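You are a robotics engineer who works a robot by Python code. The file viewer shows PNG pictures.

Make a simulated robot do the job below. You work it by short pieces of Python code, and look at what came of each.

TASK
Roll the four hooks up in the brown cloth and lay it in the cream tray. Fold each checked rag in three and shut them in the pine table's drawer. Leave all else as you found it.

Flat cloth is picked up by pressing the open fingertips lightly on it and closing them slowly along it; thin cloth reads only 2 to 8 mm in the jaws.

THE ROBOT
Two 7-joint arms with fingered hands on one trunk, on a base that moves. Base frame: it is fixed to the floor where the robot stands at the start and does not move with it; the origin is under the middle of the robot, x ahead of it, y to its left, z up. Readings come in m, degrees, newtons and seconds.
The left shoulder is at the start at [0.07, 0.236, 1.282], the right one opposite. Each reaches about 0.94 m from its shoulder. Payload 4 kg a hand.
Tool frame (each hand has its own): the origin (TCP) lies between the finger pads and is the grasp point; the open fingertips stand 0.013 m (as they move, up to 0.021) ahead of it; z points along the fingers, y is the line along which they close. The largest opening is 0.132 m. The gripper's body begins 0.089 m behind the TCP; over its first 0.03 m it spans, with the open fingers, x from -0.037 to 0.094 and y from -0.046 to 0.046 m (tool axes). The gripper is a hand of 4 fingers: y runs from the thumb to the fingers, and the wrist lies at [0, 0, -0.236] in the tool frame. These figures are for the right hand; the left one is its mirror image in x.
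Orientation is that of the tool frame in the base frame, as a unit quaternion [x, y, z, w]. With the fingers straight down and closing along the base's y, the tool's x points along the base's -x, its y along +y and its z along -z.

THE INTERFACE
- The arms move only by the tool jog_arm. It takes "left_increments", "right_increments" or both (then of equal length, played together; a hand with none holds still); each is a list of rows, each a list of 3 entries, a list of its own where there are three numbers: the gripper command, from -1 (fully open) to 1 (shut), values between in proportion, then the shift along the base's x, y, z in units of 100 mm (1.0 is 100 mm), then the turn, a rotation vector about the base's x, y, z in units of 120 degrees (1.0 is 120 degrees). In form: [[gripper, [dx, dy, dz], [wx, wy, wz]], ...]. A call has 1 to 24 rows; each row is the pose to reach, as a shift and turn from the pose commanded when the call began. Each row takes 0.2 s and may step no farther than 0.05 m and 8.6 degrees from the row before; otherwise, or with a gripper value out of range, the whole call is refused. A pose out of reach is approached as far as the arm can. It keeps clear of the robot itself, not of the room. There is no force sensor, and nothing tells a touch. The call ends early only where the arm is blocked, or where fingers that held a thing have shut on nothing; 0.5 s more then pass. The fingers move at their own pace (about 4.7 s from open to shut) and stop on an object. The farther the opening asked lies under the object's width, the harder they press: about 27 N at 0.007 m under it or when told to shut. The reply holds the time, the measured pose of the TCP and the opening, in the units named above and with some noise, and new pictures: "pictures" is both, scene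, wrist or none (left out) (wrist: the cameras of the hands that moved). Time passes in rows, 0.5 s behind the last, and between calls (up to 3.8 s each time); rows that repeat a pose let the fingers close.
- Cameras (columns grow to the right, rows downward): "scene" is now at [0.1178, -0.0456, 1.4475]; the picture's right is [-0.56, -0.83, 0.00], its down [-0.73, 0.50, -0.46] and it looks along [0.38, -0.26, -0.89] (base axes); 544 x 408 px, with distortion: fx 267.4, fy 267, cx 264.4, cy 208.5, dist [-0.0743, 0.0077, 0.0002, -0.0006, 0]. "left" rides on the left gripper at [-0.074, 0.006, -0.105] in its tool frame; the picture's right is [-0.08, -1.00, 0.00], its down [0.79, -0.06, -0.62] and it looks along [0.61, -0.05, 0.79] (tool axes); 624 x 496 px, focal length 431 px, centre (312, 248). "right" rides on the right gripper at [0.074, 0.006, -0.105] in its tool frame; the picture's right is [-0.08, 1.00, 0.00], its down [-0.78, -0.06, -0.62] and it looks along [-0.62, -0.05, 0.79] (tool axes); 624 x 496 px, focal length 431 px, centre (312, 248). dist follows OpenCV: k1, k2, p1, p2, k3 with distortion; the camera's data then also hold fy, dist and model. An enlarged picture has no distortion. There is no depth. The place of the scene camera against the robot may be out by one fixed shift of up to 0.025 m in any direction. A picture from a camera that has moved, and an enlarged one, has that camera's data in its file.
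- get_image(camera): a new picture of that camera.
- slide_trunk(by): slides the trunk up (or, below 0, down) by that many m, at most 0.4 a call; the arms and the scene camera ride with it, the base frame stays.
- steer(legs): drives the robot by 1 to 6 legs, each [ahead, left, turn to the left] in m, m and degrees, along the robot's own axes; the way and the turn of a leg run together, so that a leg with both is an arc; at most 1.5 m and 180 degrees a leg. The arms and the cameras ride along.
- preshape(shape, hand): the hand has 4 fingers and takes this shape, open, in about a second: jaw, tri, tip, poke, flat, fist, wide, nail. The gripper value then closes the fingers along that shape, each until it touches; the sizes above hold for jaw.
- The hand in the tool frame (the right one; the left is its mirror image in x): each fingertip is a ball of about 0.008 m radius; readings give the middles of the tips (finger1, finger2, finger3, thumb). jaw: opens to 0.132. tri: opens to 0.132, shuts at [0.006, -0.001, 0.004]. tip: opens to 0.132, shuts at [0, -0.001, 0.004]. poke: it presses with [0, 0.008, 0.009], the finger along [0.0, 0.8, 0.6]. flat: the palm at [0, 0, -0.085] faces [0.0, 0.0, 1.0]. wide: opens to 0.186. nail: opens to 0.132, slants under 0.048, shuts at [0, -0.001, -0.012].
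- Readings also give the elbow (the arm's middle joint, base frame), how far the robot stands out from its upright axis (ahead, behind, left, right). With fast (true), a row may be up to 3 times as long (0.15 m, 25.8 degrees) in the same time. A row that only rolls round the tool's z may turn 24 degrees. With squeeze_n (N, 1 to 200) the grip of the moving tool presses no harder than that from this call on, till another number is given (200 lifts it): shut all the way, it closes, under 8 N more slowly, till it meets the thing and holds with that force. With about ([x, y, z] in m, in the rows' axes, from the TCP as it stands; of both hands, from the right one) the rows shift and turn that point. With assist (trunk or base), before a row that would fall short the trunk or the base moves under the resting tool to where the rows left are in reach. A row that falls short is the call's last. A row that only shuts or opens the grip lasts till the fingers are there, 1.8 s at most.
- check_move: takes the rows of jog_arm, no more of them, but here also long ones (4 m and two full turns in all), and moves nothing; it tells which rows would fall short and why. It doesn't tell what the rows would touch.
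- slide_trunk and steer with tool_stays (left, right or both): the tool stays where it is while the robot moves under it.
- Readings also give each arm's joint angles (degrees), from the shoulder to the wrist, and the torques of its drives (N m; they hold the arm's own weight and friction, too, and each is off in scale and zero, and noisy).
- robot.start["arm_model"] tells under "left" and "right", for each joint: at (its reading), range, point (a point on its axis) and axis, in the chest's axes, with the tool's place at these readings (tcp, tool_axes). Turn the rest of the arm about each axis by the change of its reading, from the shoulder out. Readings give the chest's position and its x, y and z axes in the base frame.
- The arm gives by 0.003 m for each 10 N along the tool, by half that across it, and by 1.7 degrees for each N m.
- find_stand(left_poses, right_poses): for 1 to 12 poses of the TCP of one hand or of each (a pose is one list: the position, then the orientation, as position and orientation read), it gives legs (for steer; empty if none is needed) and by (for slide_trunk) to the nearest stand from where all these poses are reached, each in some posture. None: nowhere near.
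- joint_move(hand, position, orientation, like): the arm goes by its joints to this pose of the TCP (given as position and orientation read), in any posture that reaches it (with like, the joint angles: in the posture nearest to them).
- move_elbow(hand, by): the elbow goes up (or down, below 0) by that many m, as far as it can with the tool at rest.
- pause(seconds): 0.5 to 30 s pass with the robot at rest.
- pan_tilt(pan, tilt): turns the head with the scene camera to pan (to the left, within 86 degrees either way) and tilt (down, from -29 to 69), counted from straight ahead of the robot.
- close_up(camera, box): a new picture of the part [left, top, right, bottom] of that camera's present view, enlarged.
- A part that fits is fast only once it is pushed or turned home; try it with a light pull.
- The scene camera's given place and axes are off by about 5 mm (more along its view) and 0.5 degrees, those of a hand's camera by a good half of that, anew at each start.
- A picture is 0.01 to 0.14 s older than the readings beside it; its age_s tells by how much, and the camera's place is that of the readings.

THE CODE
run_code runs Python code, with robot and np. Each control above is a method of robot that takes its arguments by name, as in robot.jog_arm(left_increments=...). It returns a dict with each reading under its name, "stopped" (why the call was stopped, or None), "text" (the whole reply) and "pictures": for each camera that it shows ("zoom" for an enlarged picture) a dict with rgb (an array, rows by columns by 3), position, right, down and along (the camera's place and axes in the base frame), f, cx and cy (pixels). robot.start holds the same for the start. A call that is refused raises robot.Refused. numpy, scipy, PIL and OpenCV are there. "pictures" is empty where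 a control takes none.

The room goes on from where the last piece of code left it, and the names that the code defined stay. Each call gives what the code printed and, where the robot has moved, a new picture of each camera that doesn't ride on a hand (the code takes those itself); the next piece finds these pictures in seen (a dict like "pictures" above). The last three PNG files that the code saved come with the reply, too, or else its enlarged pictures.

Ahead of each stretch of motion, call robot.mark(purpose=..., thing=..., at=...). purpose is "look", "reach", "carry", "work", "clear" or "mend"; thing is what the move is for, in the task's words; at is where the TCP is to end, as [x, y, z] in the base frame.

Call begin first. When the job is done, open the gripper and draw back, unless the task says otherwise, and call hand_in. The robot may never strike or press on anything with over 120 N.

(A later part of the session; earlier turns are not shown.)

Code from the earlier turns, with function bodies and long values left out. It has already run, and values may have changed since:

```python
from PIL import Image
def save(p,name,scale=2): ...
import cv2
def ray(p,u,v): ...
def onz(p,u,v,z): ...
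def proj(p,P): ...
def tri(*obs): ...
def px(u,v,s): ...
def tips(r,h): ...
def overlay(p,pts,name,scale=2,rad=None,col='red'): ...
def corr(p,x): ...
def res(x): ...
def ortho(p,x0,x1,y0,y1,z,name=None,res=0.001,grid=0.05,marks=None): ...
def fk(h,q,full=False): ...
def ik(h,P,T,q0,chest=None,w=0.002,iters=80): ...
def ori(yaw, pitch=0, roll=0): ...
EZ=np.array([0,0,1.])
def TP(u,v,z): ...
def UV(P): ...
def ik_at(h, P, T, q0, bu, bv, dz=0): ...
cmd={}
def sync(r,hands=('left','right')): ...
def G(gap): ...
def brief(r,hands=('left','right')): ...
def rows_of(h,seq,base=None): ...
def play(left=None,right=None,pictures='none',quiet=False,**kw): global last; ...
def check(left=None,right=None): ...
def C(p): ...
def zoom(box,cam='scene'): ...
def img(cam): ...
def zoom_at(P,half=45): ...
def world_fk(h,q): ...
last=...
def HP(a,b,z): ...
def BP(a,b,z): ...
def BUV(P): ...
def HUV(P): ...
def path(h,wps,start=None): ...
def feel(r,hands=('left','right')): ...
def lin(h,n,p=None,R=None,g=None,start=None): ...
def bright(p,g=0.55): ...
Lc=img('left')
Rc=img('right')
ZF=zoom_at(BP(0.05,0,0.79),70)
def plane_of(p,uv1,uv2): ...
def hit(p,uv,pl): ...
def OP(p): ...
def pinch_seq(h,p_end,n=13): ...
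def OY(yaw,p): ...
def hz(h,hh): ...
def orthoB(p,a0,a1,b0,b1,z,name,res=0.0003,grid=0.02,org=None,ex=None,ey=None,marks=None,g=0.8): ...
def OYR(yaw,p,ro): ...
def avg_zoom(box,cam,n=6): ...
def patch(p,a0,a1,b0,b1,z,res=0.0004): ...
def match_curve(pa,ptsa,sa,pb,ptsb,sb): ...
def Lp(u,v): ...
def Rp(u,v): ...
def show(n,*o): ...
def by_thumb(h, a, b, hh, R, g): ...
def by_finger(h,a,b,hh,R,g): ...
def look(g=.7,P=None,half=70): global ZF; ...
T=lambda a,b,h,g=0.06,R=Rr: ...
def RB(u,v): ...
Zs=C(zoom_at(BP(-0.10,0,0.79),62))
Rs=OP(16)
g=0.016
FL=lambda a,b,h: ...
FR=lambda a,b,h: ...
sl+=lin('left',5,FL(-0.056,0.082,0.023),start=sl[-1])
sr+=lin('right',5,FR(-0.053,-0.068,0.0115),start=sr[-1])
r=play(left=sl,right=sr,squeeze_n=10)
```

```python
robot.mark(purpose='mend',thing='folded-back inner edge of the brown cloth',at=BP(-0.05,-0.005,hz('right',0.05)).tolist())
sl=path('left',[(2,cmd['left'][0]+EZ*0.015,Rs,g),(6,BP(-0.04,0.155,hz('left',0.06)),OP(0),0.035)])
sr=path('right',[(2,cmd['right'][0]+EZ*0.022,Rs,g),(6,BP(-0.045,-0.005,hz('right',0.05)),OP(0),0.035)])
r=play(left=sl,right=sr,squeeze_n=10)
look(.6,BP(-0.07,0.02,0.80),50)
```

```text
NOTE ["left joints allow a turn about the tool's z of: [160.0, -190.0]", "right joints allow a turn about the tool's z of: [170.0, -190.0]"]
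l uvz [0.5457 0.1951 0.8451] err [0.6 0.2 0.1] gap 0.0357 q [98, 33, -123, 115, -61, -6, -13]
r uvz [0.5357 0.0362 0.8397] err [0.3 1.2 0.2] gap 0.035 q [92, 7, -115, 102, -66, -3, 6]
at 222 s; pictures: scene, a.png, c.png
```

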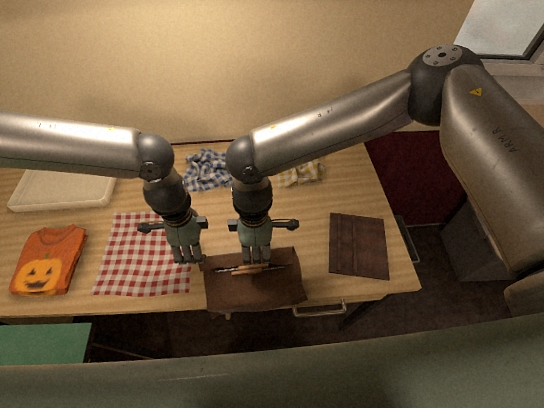

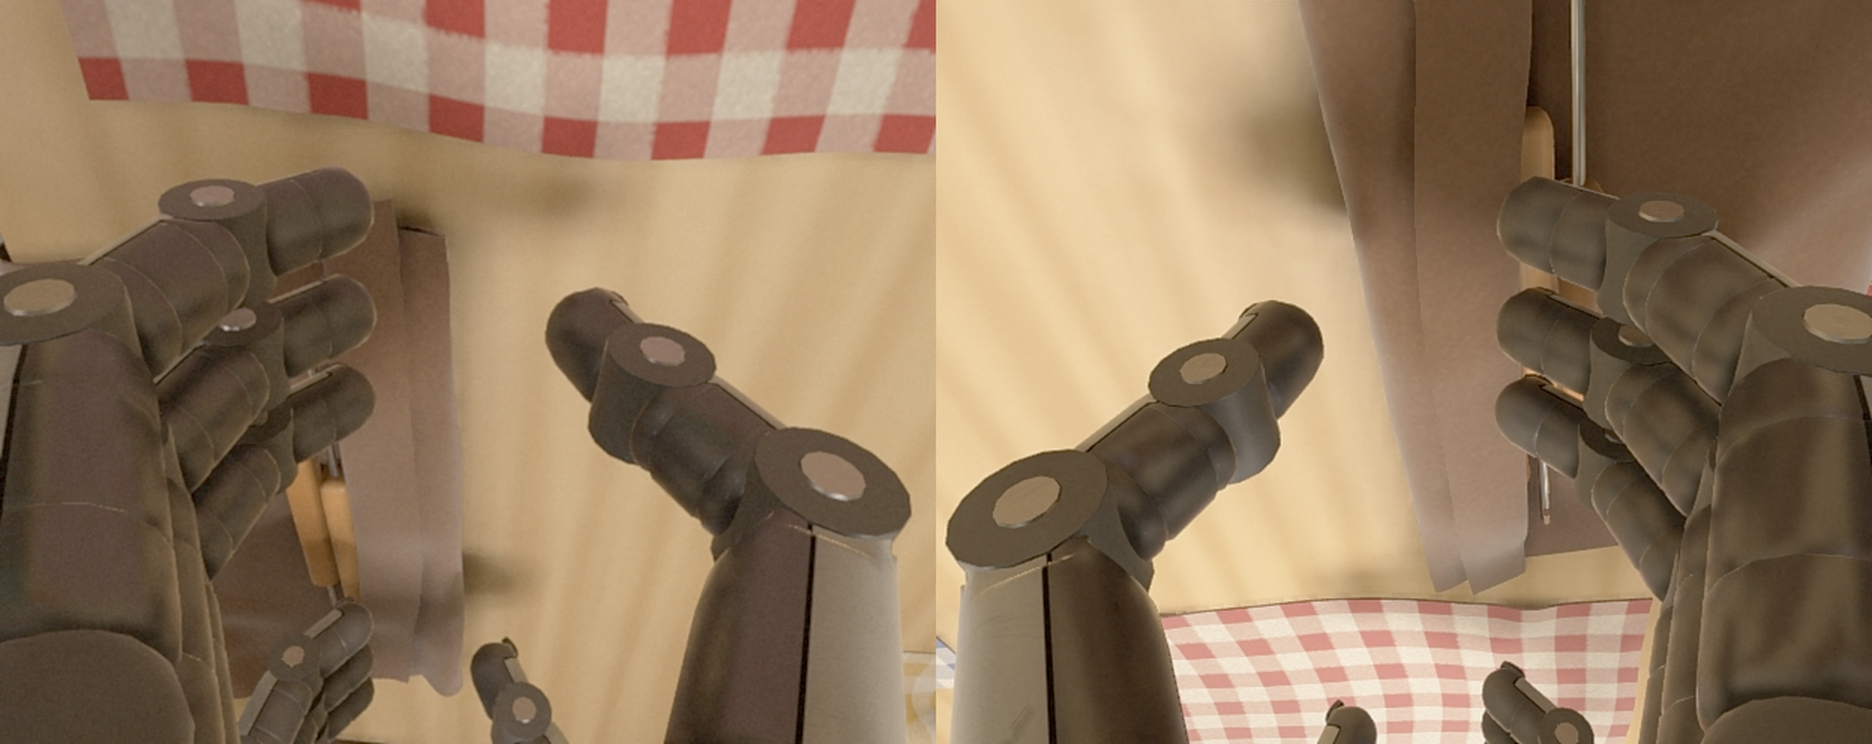

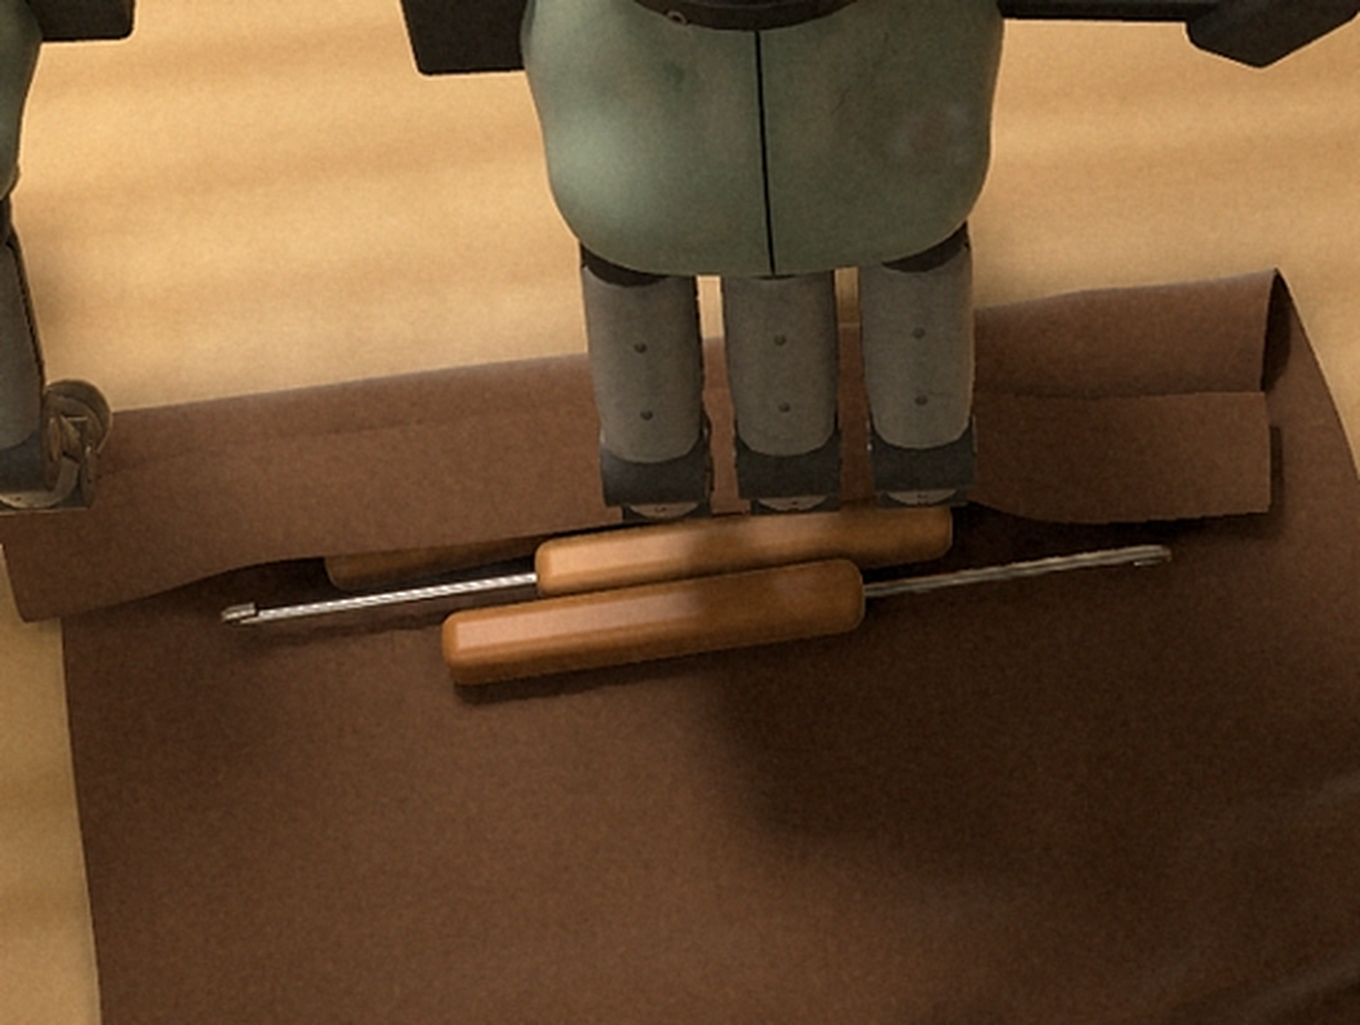

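```python
edge=[(1415,5),(1415,100),(1415,200),(1420,300),(1432,400),(1447,500),(1472,592)];edge=[(u-936,v) for u,v in edge]
hinge=[(1531,5),(1527,100),(1521,200),(1520,300),(1525,400),(1527,500),(1524,572)];hinge=[(u-936,v) for u,v in hinge]
eS=[(110,465),(240,440),(400,427),(580,398),(710,388),(850,385),(990,393),(1100,397),(1262,393)]
hS=[(20,620),(150,597),(250,566),(330,556),(480,542),(620,520),(870,500),(950,503),(1020,519),(1100,523),(1270,511)]
for nm,e,s in(('edge',edge,eS),('hinge',hinge,hS)):
    for o in match_curve(Rc,e,1.5,ZF,s,2.5):
        if o: print(nm,np.round(BUV(o[0])*1000-[0,0,783],0),o[1])
for z in (0.797,0.803):
  for nm,e in(('edge',edge),('hinge',hinge),('far',[(1325-936,130),(1350-936,230),(1378-936,330)])):
    print(z,nm,[np.round(BUV(onz(Rc,*px(u,v,1.5),z))[:2]*1000).tolist() for u,v in e[:5]])
show('C butt',(Rc,*px(1538-936,108,1.5)),(ZF,*px(950,520,2.5)))
show('D front',(Rc,*px(1579-936,183,1.5)),(ZF,*px(863,591,2.5)))
print([np.round(BUV(t)*1000-[0,0,783],0) for t in tips(last,'right')])
```

```text
edge [-52. -56.  17.] 0.0002
edge [-51. -39.  19.] 0.0002
edge [-49. -17.  21.] 0.0
edge [-48.   9.  22.] 0.0002
edge [-50.  41.  24.] 0.0
edge [-52.  88.  20.] 0.0
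edge [-60. 132.  26.] 0.0001
hinge [-75. -53.  11.] 0.0001
hinge [-74. -37.  17.] 0.0001
hinge [-73. -16.  22.] 0.0001
hinge [-74.  11.  22.] 0.0001
hinge [-76.  44.  22.] 0.0
hinge [-79.  89.  21.] 0.0
hinge [-82. 152.   5.] 0.0
0.797 edge [[-52.0, -56.0], [-50.0, -37.0], [-49.0, -14.0], [-48.0, 14.0], [-50.0, 49.0]]
0.797 hinge [[-75.0, -54.0], [-75.0, -36.0], [-74.0, -12.0], [-75.0, 16.0], [-78.0, 51.0]]
0.797 far [[-30.0, -33.0], [-32.0, -8.0], [-36.0, 23.0]]
0.803 edge [[-52.0, -57.0], [-50.0, -39.0], [-49.0, -17.0], [-48.0, 10.0], [-50.0, 44.0]]
0.803 hinge [[-74.0, -55.0], [-74.0, -37.0], [-73.0, -15.0], [-74.0, 12.0], [-77.0, 46.0]]
0.803 far [[-31.0, -34.0], [-33.0, -11.0], [-37.0, 18.0]]
C butt [-76. -32.  15.] [0.0018, 0.0018]
D front [-88. -14.  11.] [0.0008, 0.0008]
[array([-70., -26.,  52.]), array([-70.,  -4.,  52.]), array([-70.,  20.,  52.]), array([-18.,  -4.,  53.])]
at 222 s; pictures: none, as the robot has not moved
```

```python
def by_tips(h,af,hf,at,ht,b):
    # pose from finger-tip centre (af,hf) and thumb-tip centre (at,ht); h in told mm-783 terms (m)
    d=np.hypot(at-af,ht-hf);p=np.degrees(np.arctan2(ht-hf,at-af))-np.degrees(0.002/d)
    R=OP(p);gp=d-0.0165
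    P=BP(af,b,0.783+hf)-R@np.array([0,gp/2+0.0078,0.005])
    return P,R,gp
b0=-0.005
w1=by_tips('right',-0.0855,0.036,-0.0365,0.034,b0)
w2=by_tips('right',-0.0855,0.0255,-0.0365,0.0215,b0)
w3=by_tips('right',-0.083,0.0255,-0.0435,0.0215,b0)
sr=path('right',[(3,*w1),(3,*w2)]);sr+=lin('right',3,*w3,start=sr[-1]);sr+=[sr[-1]]
r=play(right=sr,squeeze_n=10)
print([np.round(BUV(t)*1000-[0,0,783],1) for t in tips(last,'right')])
def look2(boxR=[200,100,480,320],boxL=None):
    global Lc,Rc
    Lc=img('left');Rc=img('right')
    a=bright(Rc,.55)['rgb'][boxR[1]:boxR[3],boxR[0]:boxR[2]];a=cv2.resize(a,None,fx=4,fy=4,interpolation=cv2.INTER_CUBIC)
    Image.fromarray(a).save('b.png')
look(.6);look2()
```

```text
NOTE ["right joints allow a turn about the tool's z of: [180.0, -190.0]"]
r uvz [0.5183 0.0356 0.8107] err [0.8 0.1 0.2] gap 0.0235 q [88, 7, -116, 96, -64, 4, 0]
[array([-81.9, -27.7,  26.6]), array([-82.4,  -4.6,  25.4]), array([-81.3,  18.8,  25. ]), array([-42.3,  -4.9,  21.8])]
at 225 s; pictures: scene, a.png, b.png
```

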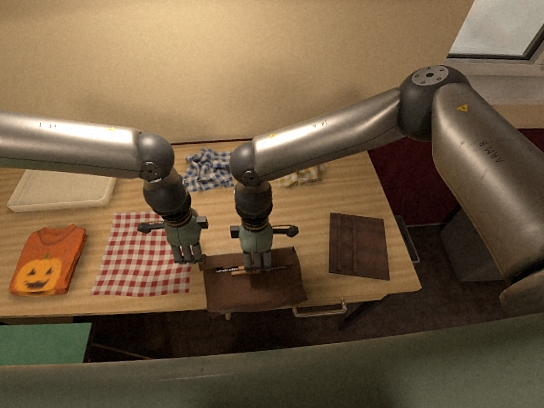

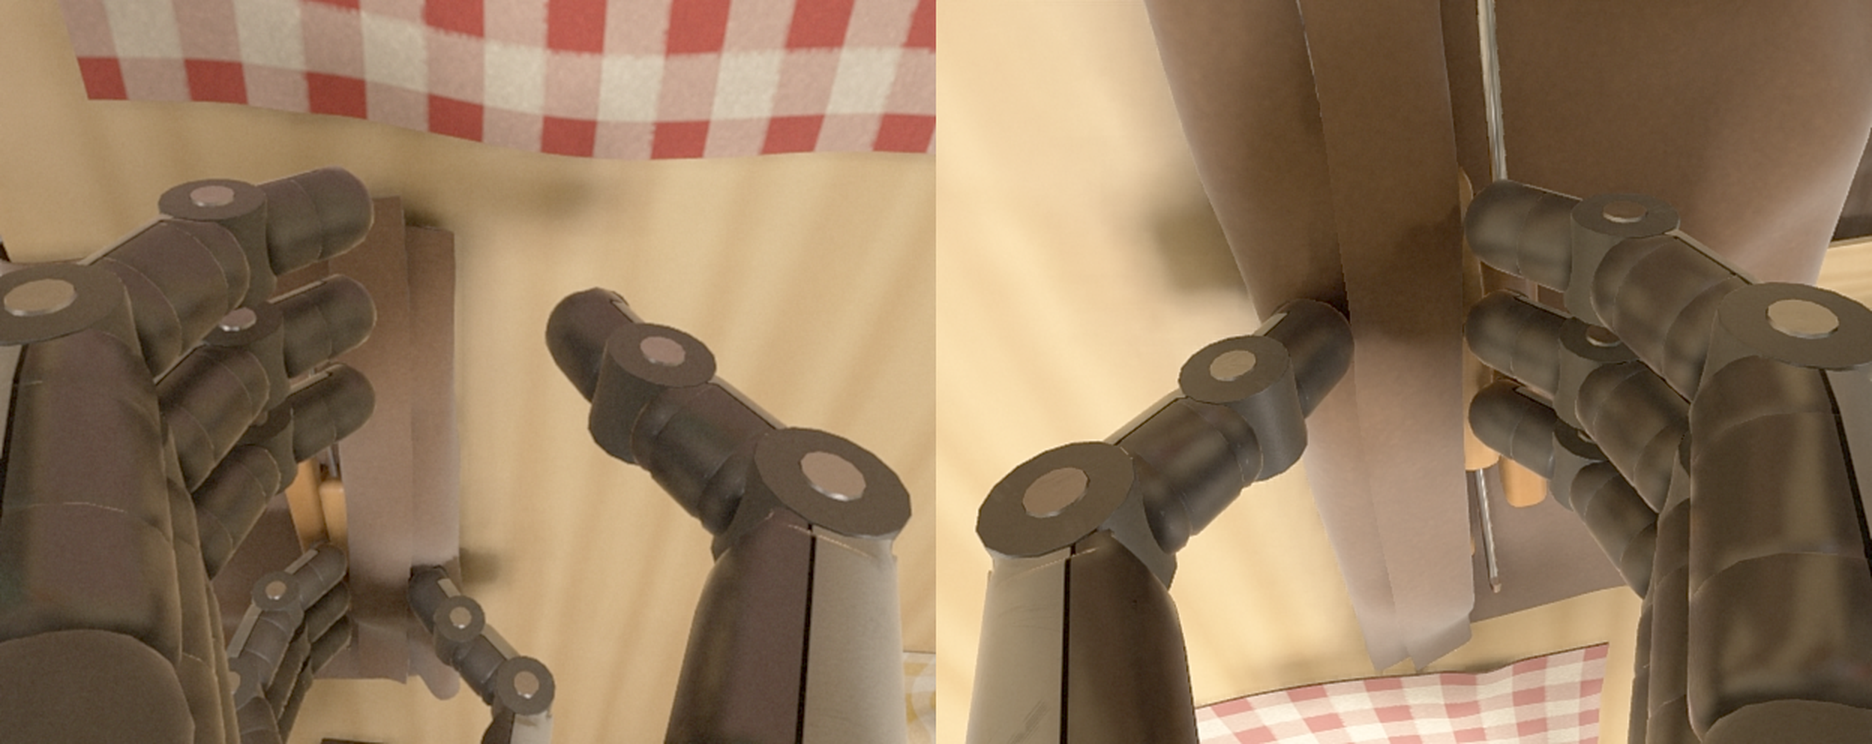

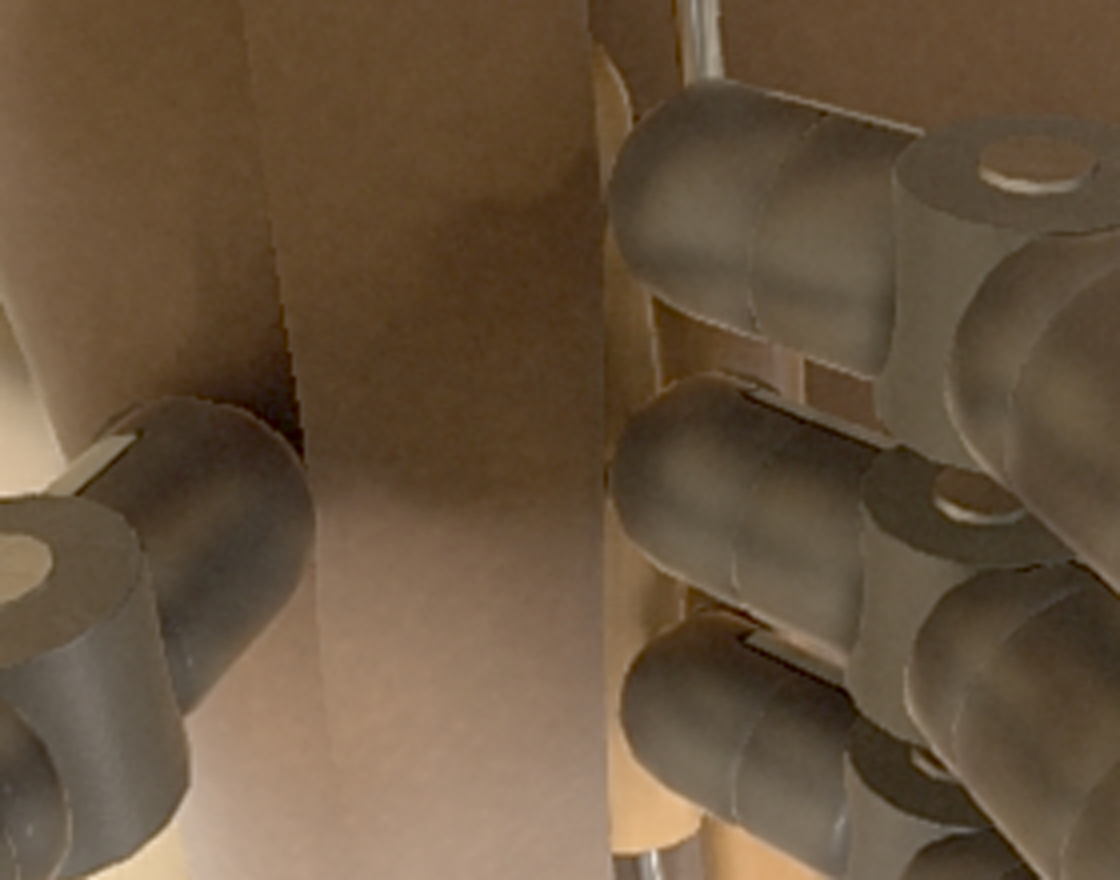

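```python
w4=by_tips('right',-0.082,0.0255,-0.0465,0.022,b0)
w5=by_tips('right',-0.082,0.0265,-0.050,0.033,b0)
sr=lin('right',2,*w4);sr+=[sr[-1]];sr+=lin('right',4,*w5,start=sr[-1]);sr+=[sr[-1]]
r=play(right=sr,squeeze_n=10)
print([np.round(BUV(t)*1000-[0,0,783],1) for t in tips(last,'right')])
look(.6);look2()
```

```text
NOTE ["right joints allow a turn about the tool's z of: [160.0, -200.0]"]
r uvz [0.5141 0.0363 0.8165] err [ 0.6  0.7 -0.2] gap 0.016 q [90, 5, -118, 108, -65, -17, 14]
[array([-81.8, -27.2,  26.3]), array([-81.6,  -4. ,  26.1]), array([-81.6,  18.3,  26.4]), array([-48.1,  -4.5,  32.4])]
at 228 s; pictures: scene, a.png, b.png
```

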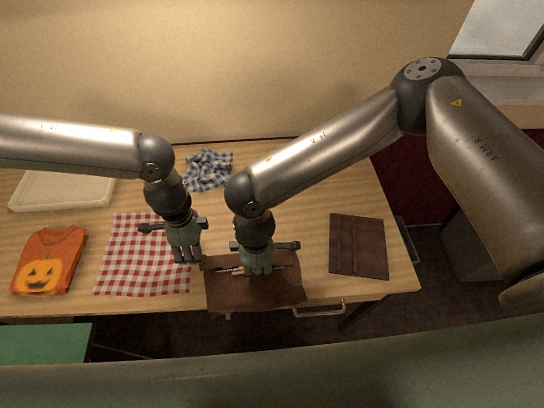

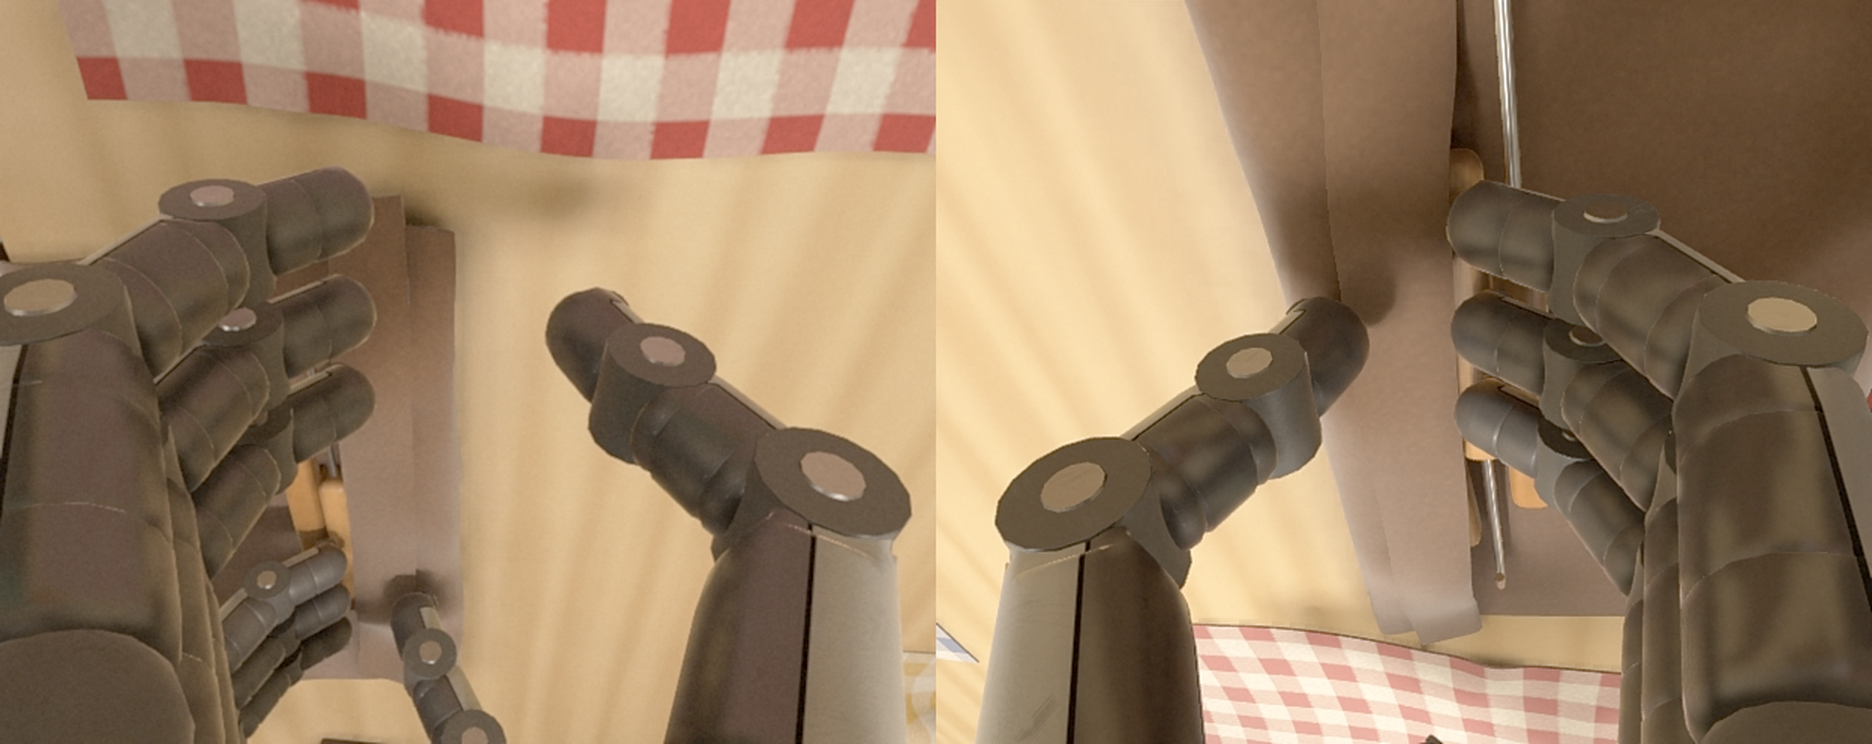

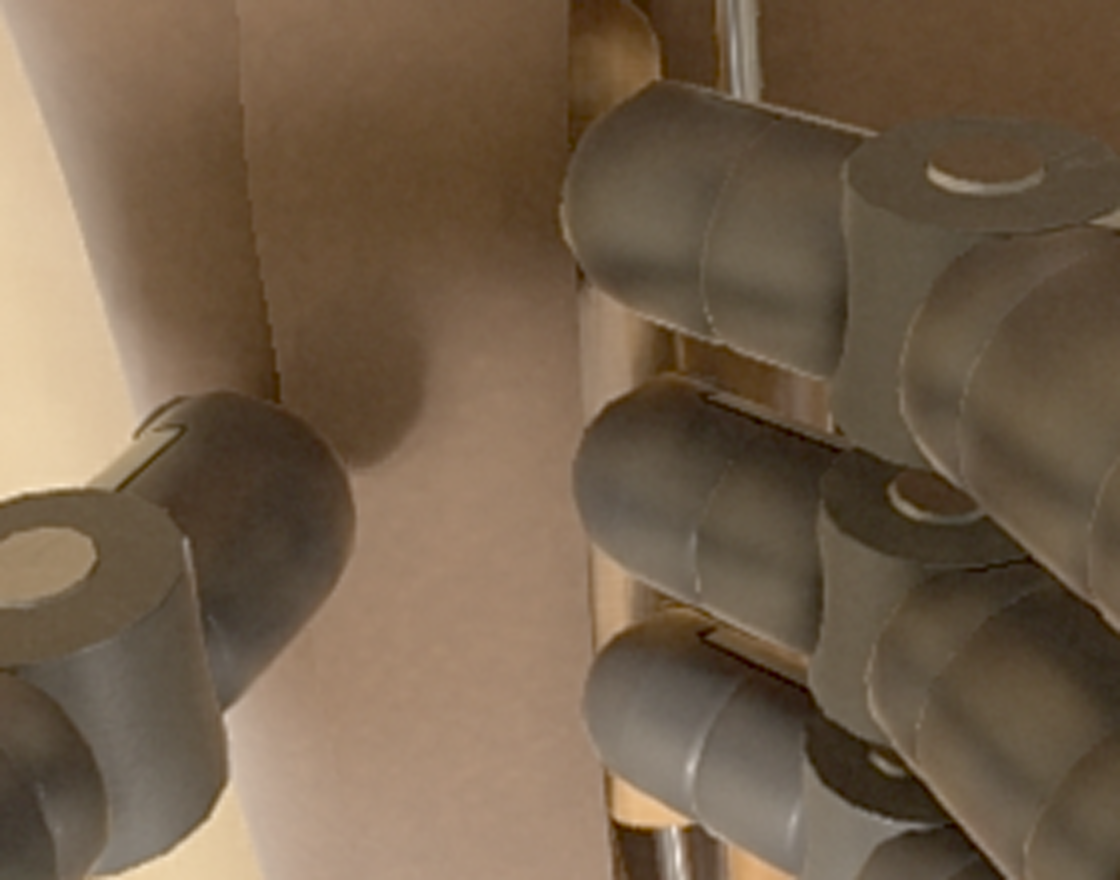

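```python
b0=-0.012
w1=by_tips('right',-0.083,0.0275,-0.033,0.029,b0)
w2=by_tips('right',-0.083,0.0255,-0.033,0.0155,b0)
w3=by_tips('right',-0.083,0.0255,-0.047,0.0155,b0)
sr=lin('right',4,*w1);sr+=lin('right',3,*w2,start=sr[-1]);sr+=lin('right',4,*w3,start=sr[-1]);sr+=[sr[-1]]
r=play(right=sr,squeeze_n=10)
print([np.round(BUV(t)*1000-[0,0,783],1) for t in tips(last,'right')])
look(.6);look2()
z=zoom([200,330,380,470],'left');save(bright(z,.6),'c.png',1.5)
```

```text
NOTE ["right joints allow a turn about the tool's z of: [180.0, -180.0]"]
r uvz [0.5161 0.0294 0.8076] err [-0.1  0.9  0.2] gap 0.0205 q [86, 6, -116, 87, -66, 16, -8]
[array([-82.9, -33.6,  25.7]), array([-83.7, -11. ,  25.9]), array([-82.6,  12.5,  24.8]), array([-48.3, -10.9,  14.6])]
at 231 s; pictures: scene, a.png, b.png, c.png
```

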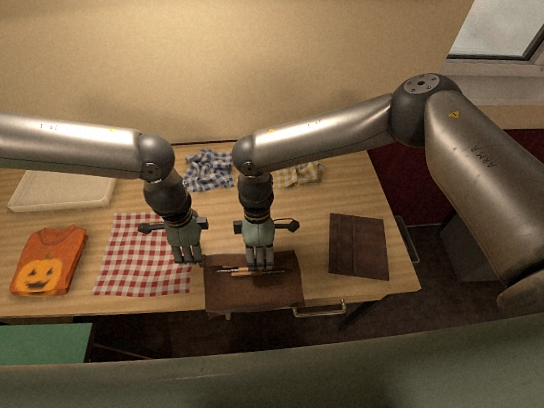

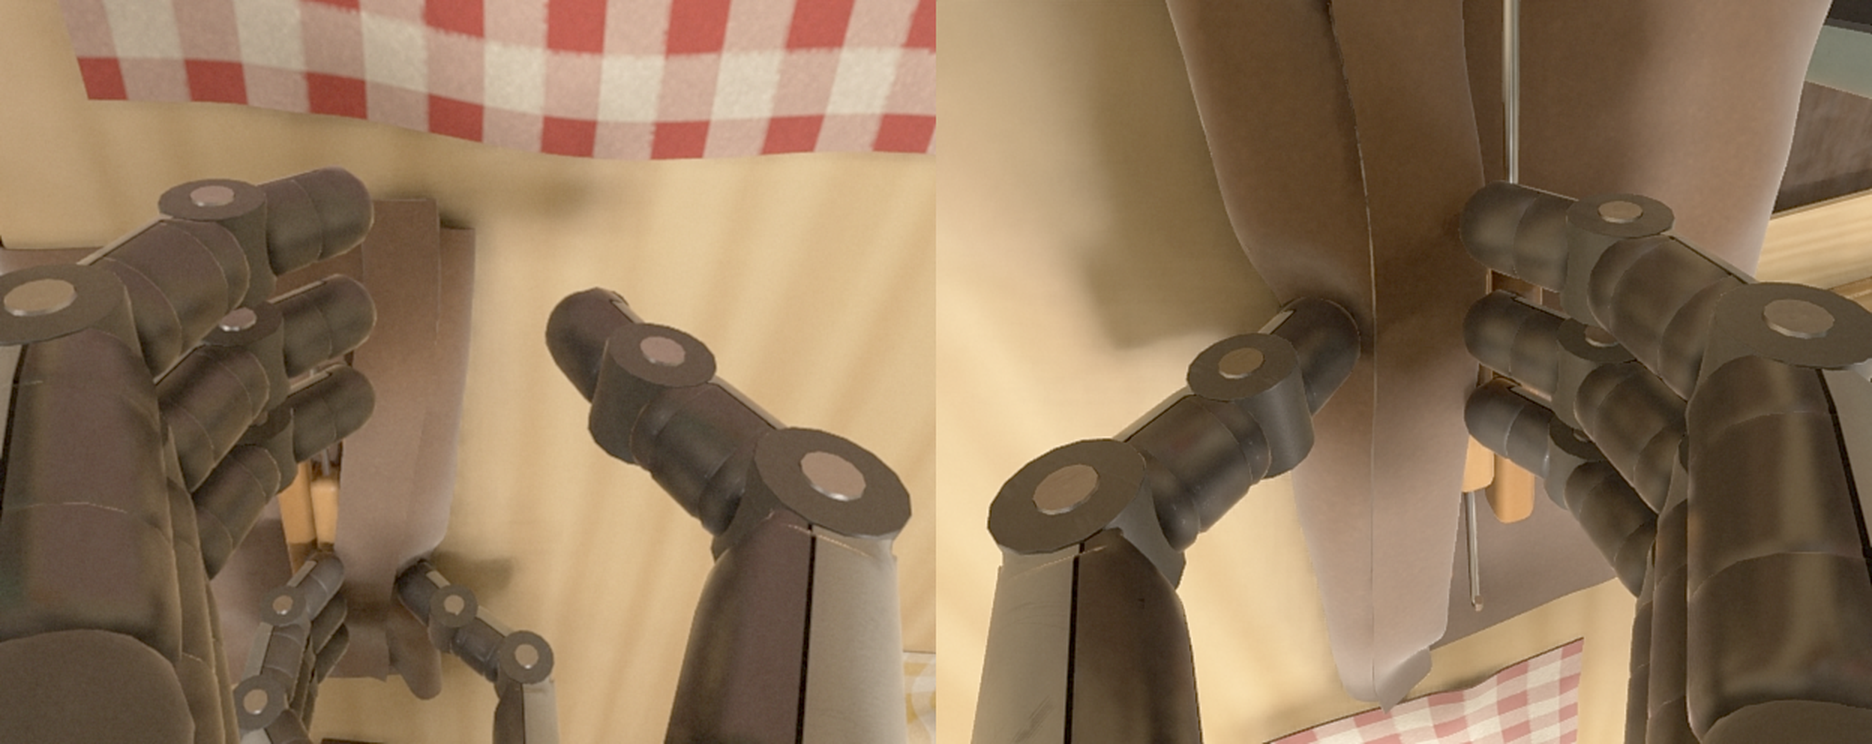

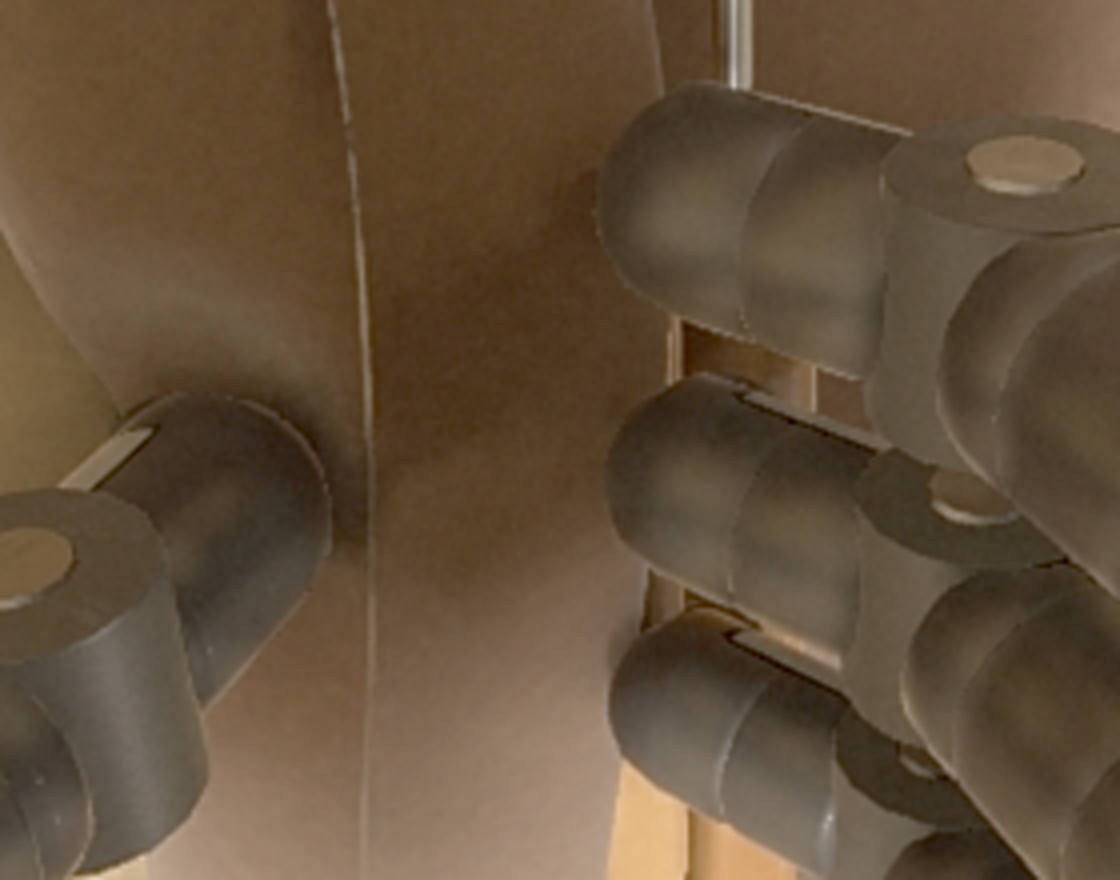

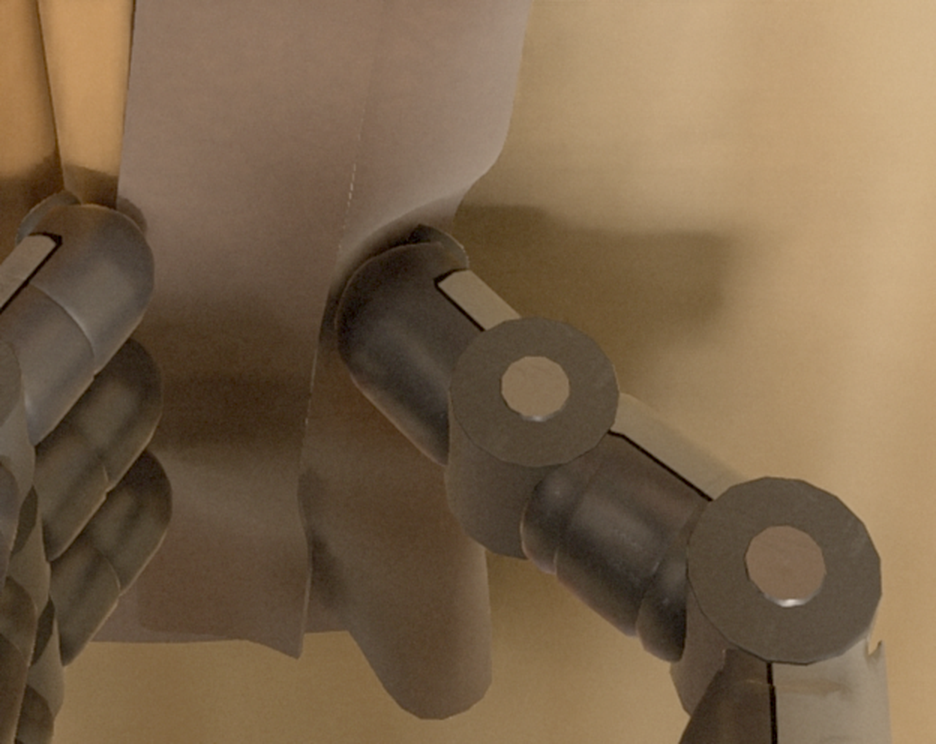

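```python
w4=by_tips('right',-0.083,0.0245,-0.0475,0.0185,b0)
w5=by_tips('right',-0.083,0.0245,-0.0535,0.020,b0)
sr=lin('right',2,*w4);sr+=lin('right',3,*w5,start=sr[-1]);sr+=[sr[-1]]
r=play(right=sr,squeeze_n=10)
print([np.round(BUV(t)*1000-[0,0,783],1) for t in tips(last,'right')])
look(.6);look2()
z=zoom([200,330,380,470],'left');save(bright(z,.6),'c.png',1.5)
```

```text
NOTE ["right joints allow a turn about the tool's z of: [180.0, -180.0]"]
r uvz [0.5133 0.0293 0.8095] err [0.7 0.6 0.3] gap 0.0105 q [87, 8, -116, 94, -65, 8, -3]
[array([-79.9, -34. ,  25.1]), array([-80.6, -11.5,  24.1]), array([-79.6,  11.7,  25.2]), array([-58.1, -11.6,  24.1])]
at 233 s; pictures: scene, a.png, b.png, c.png
```

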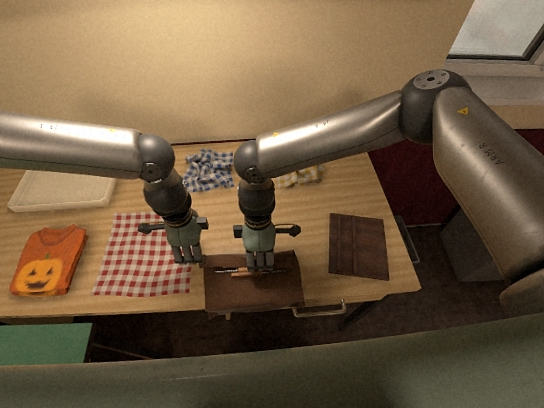

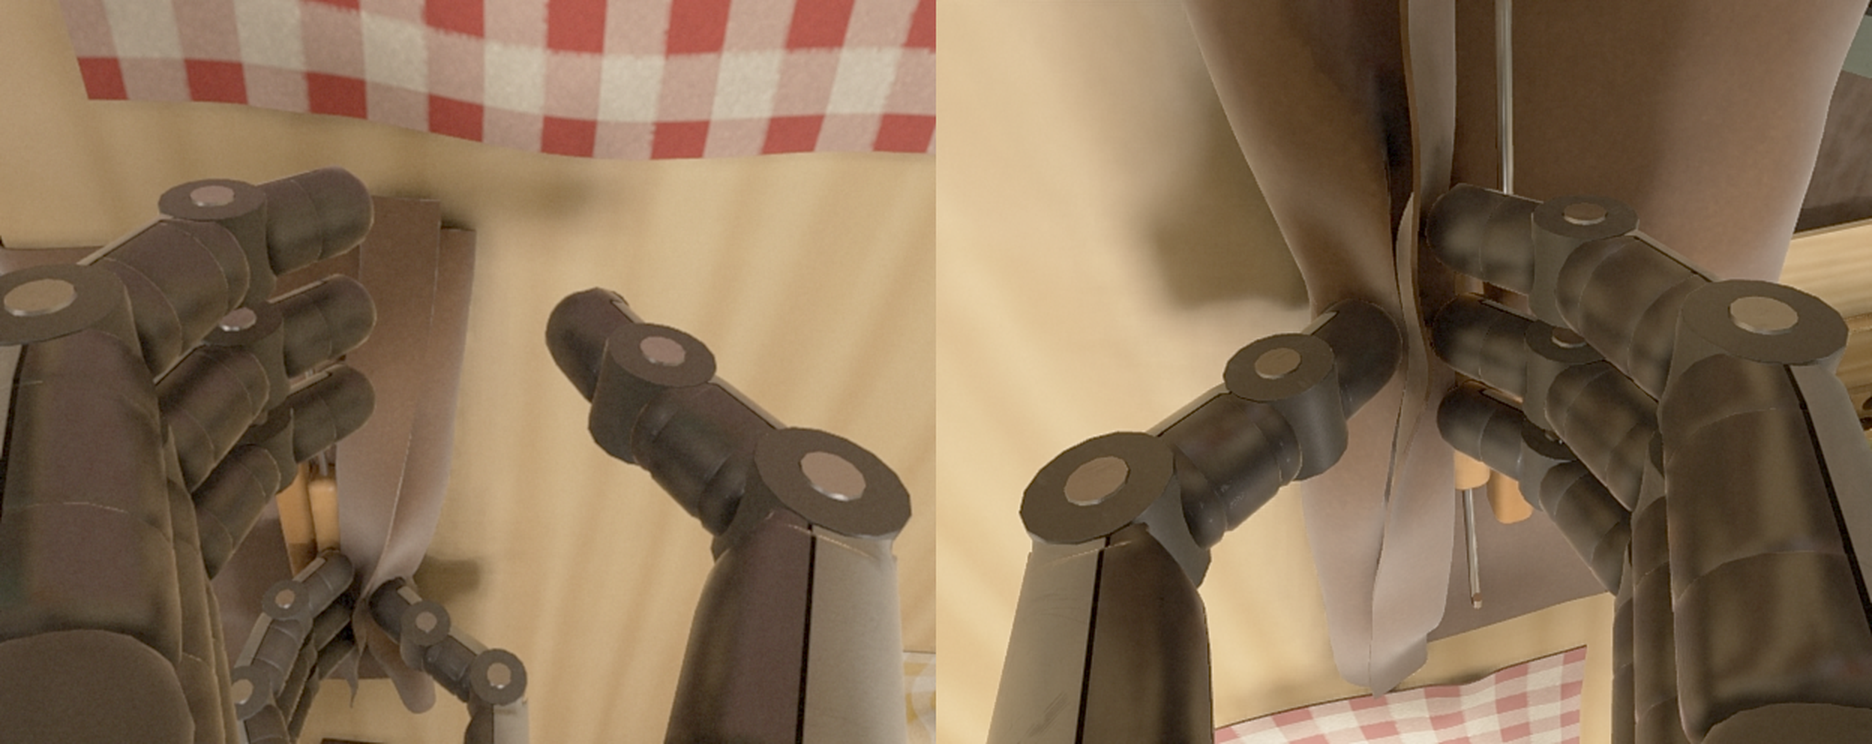

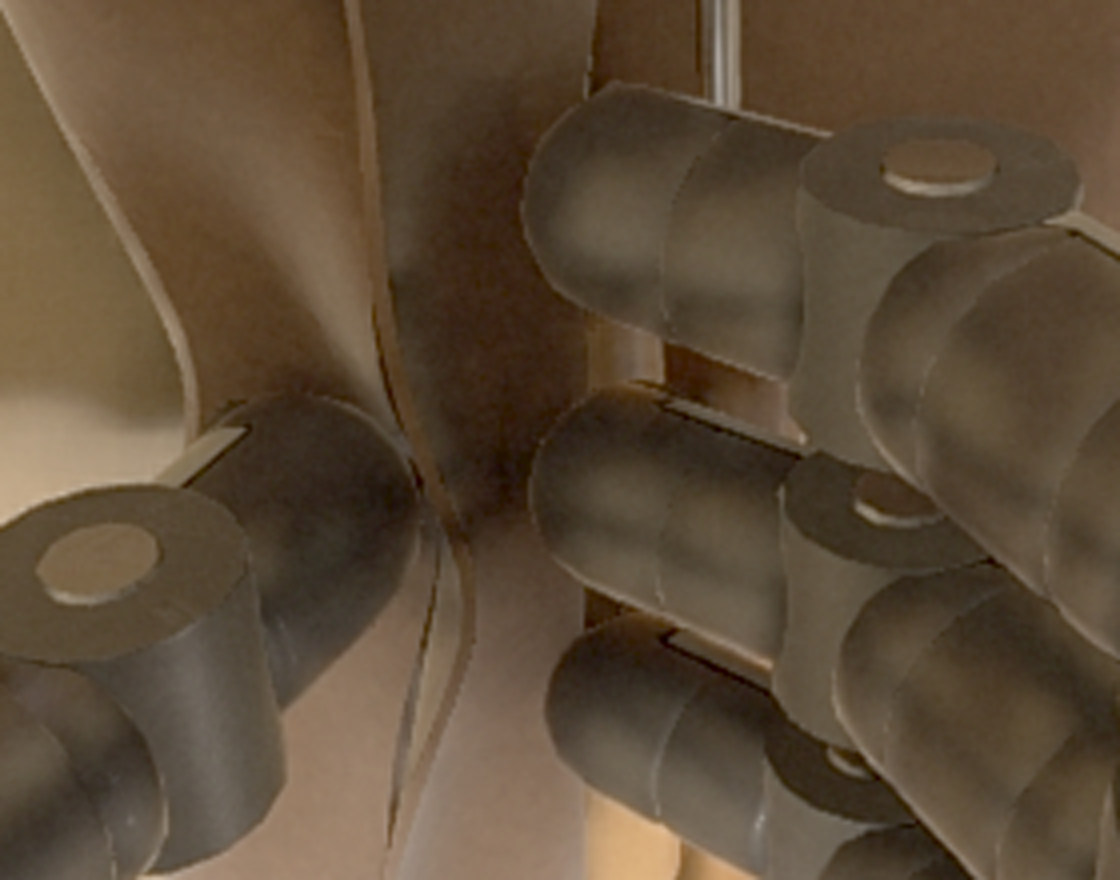

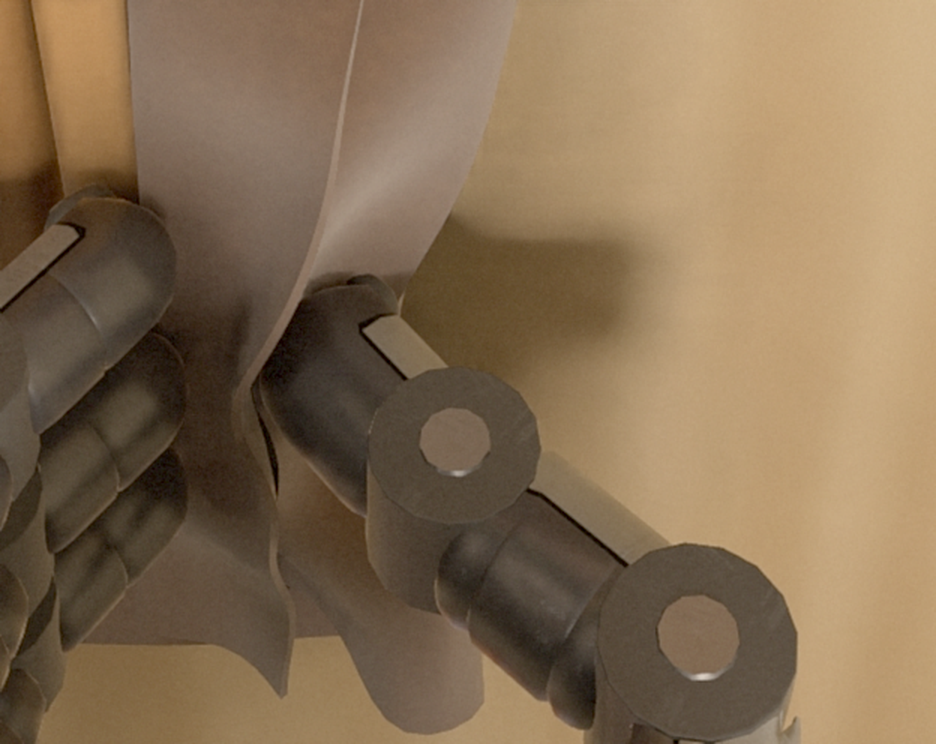

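```python
w6=by_tips('right',-0.084,0.0275,-0.047,0.031,b0)
sr=lin('right',4,*w6);sr+=[sr[-1]]
r=play(right=sr,squeeze_n=10)
print([np.round(BUV(t)*1000-[0,0,783],1) for t in tips(last,'right')])
look(.6);look2()
z=zoom([200,330,380,470],'left');save(bright(z,.6),'c.png',1.5)
```

```text
NOTE ["right joints allow a turn about the tool's z of: [170.0, -190.0]"]
r uvz [0.5147 0.0296 0.8161] err [ 0.5  1.  -0.1] gap 0.02 q [89, 7, -117, 105, -64, -11, 8]
[array([-83.6, -33.4,  27.4]), array([-83.7, -10.9,  27.8]), array([-83.9,  11.8,  27. ]), array([-45. , -10.8,  30.5])]
at 235 s; pictures: scene, a.png, b.png, c.png
```

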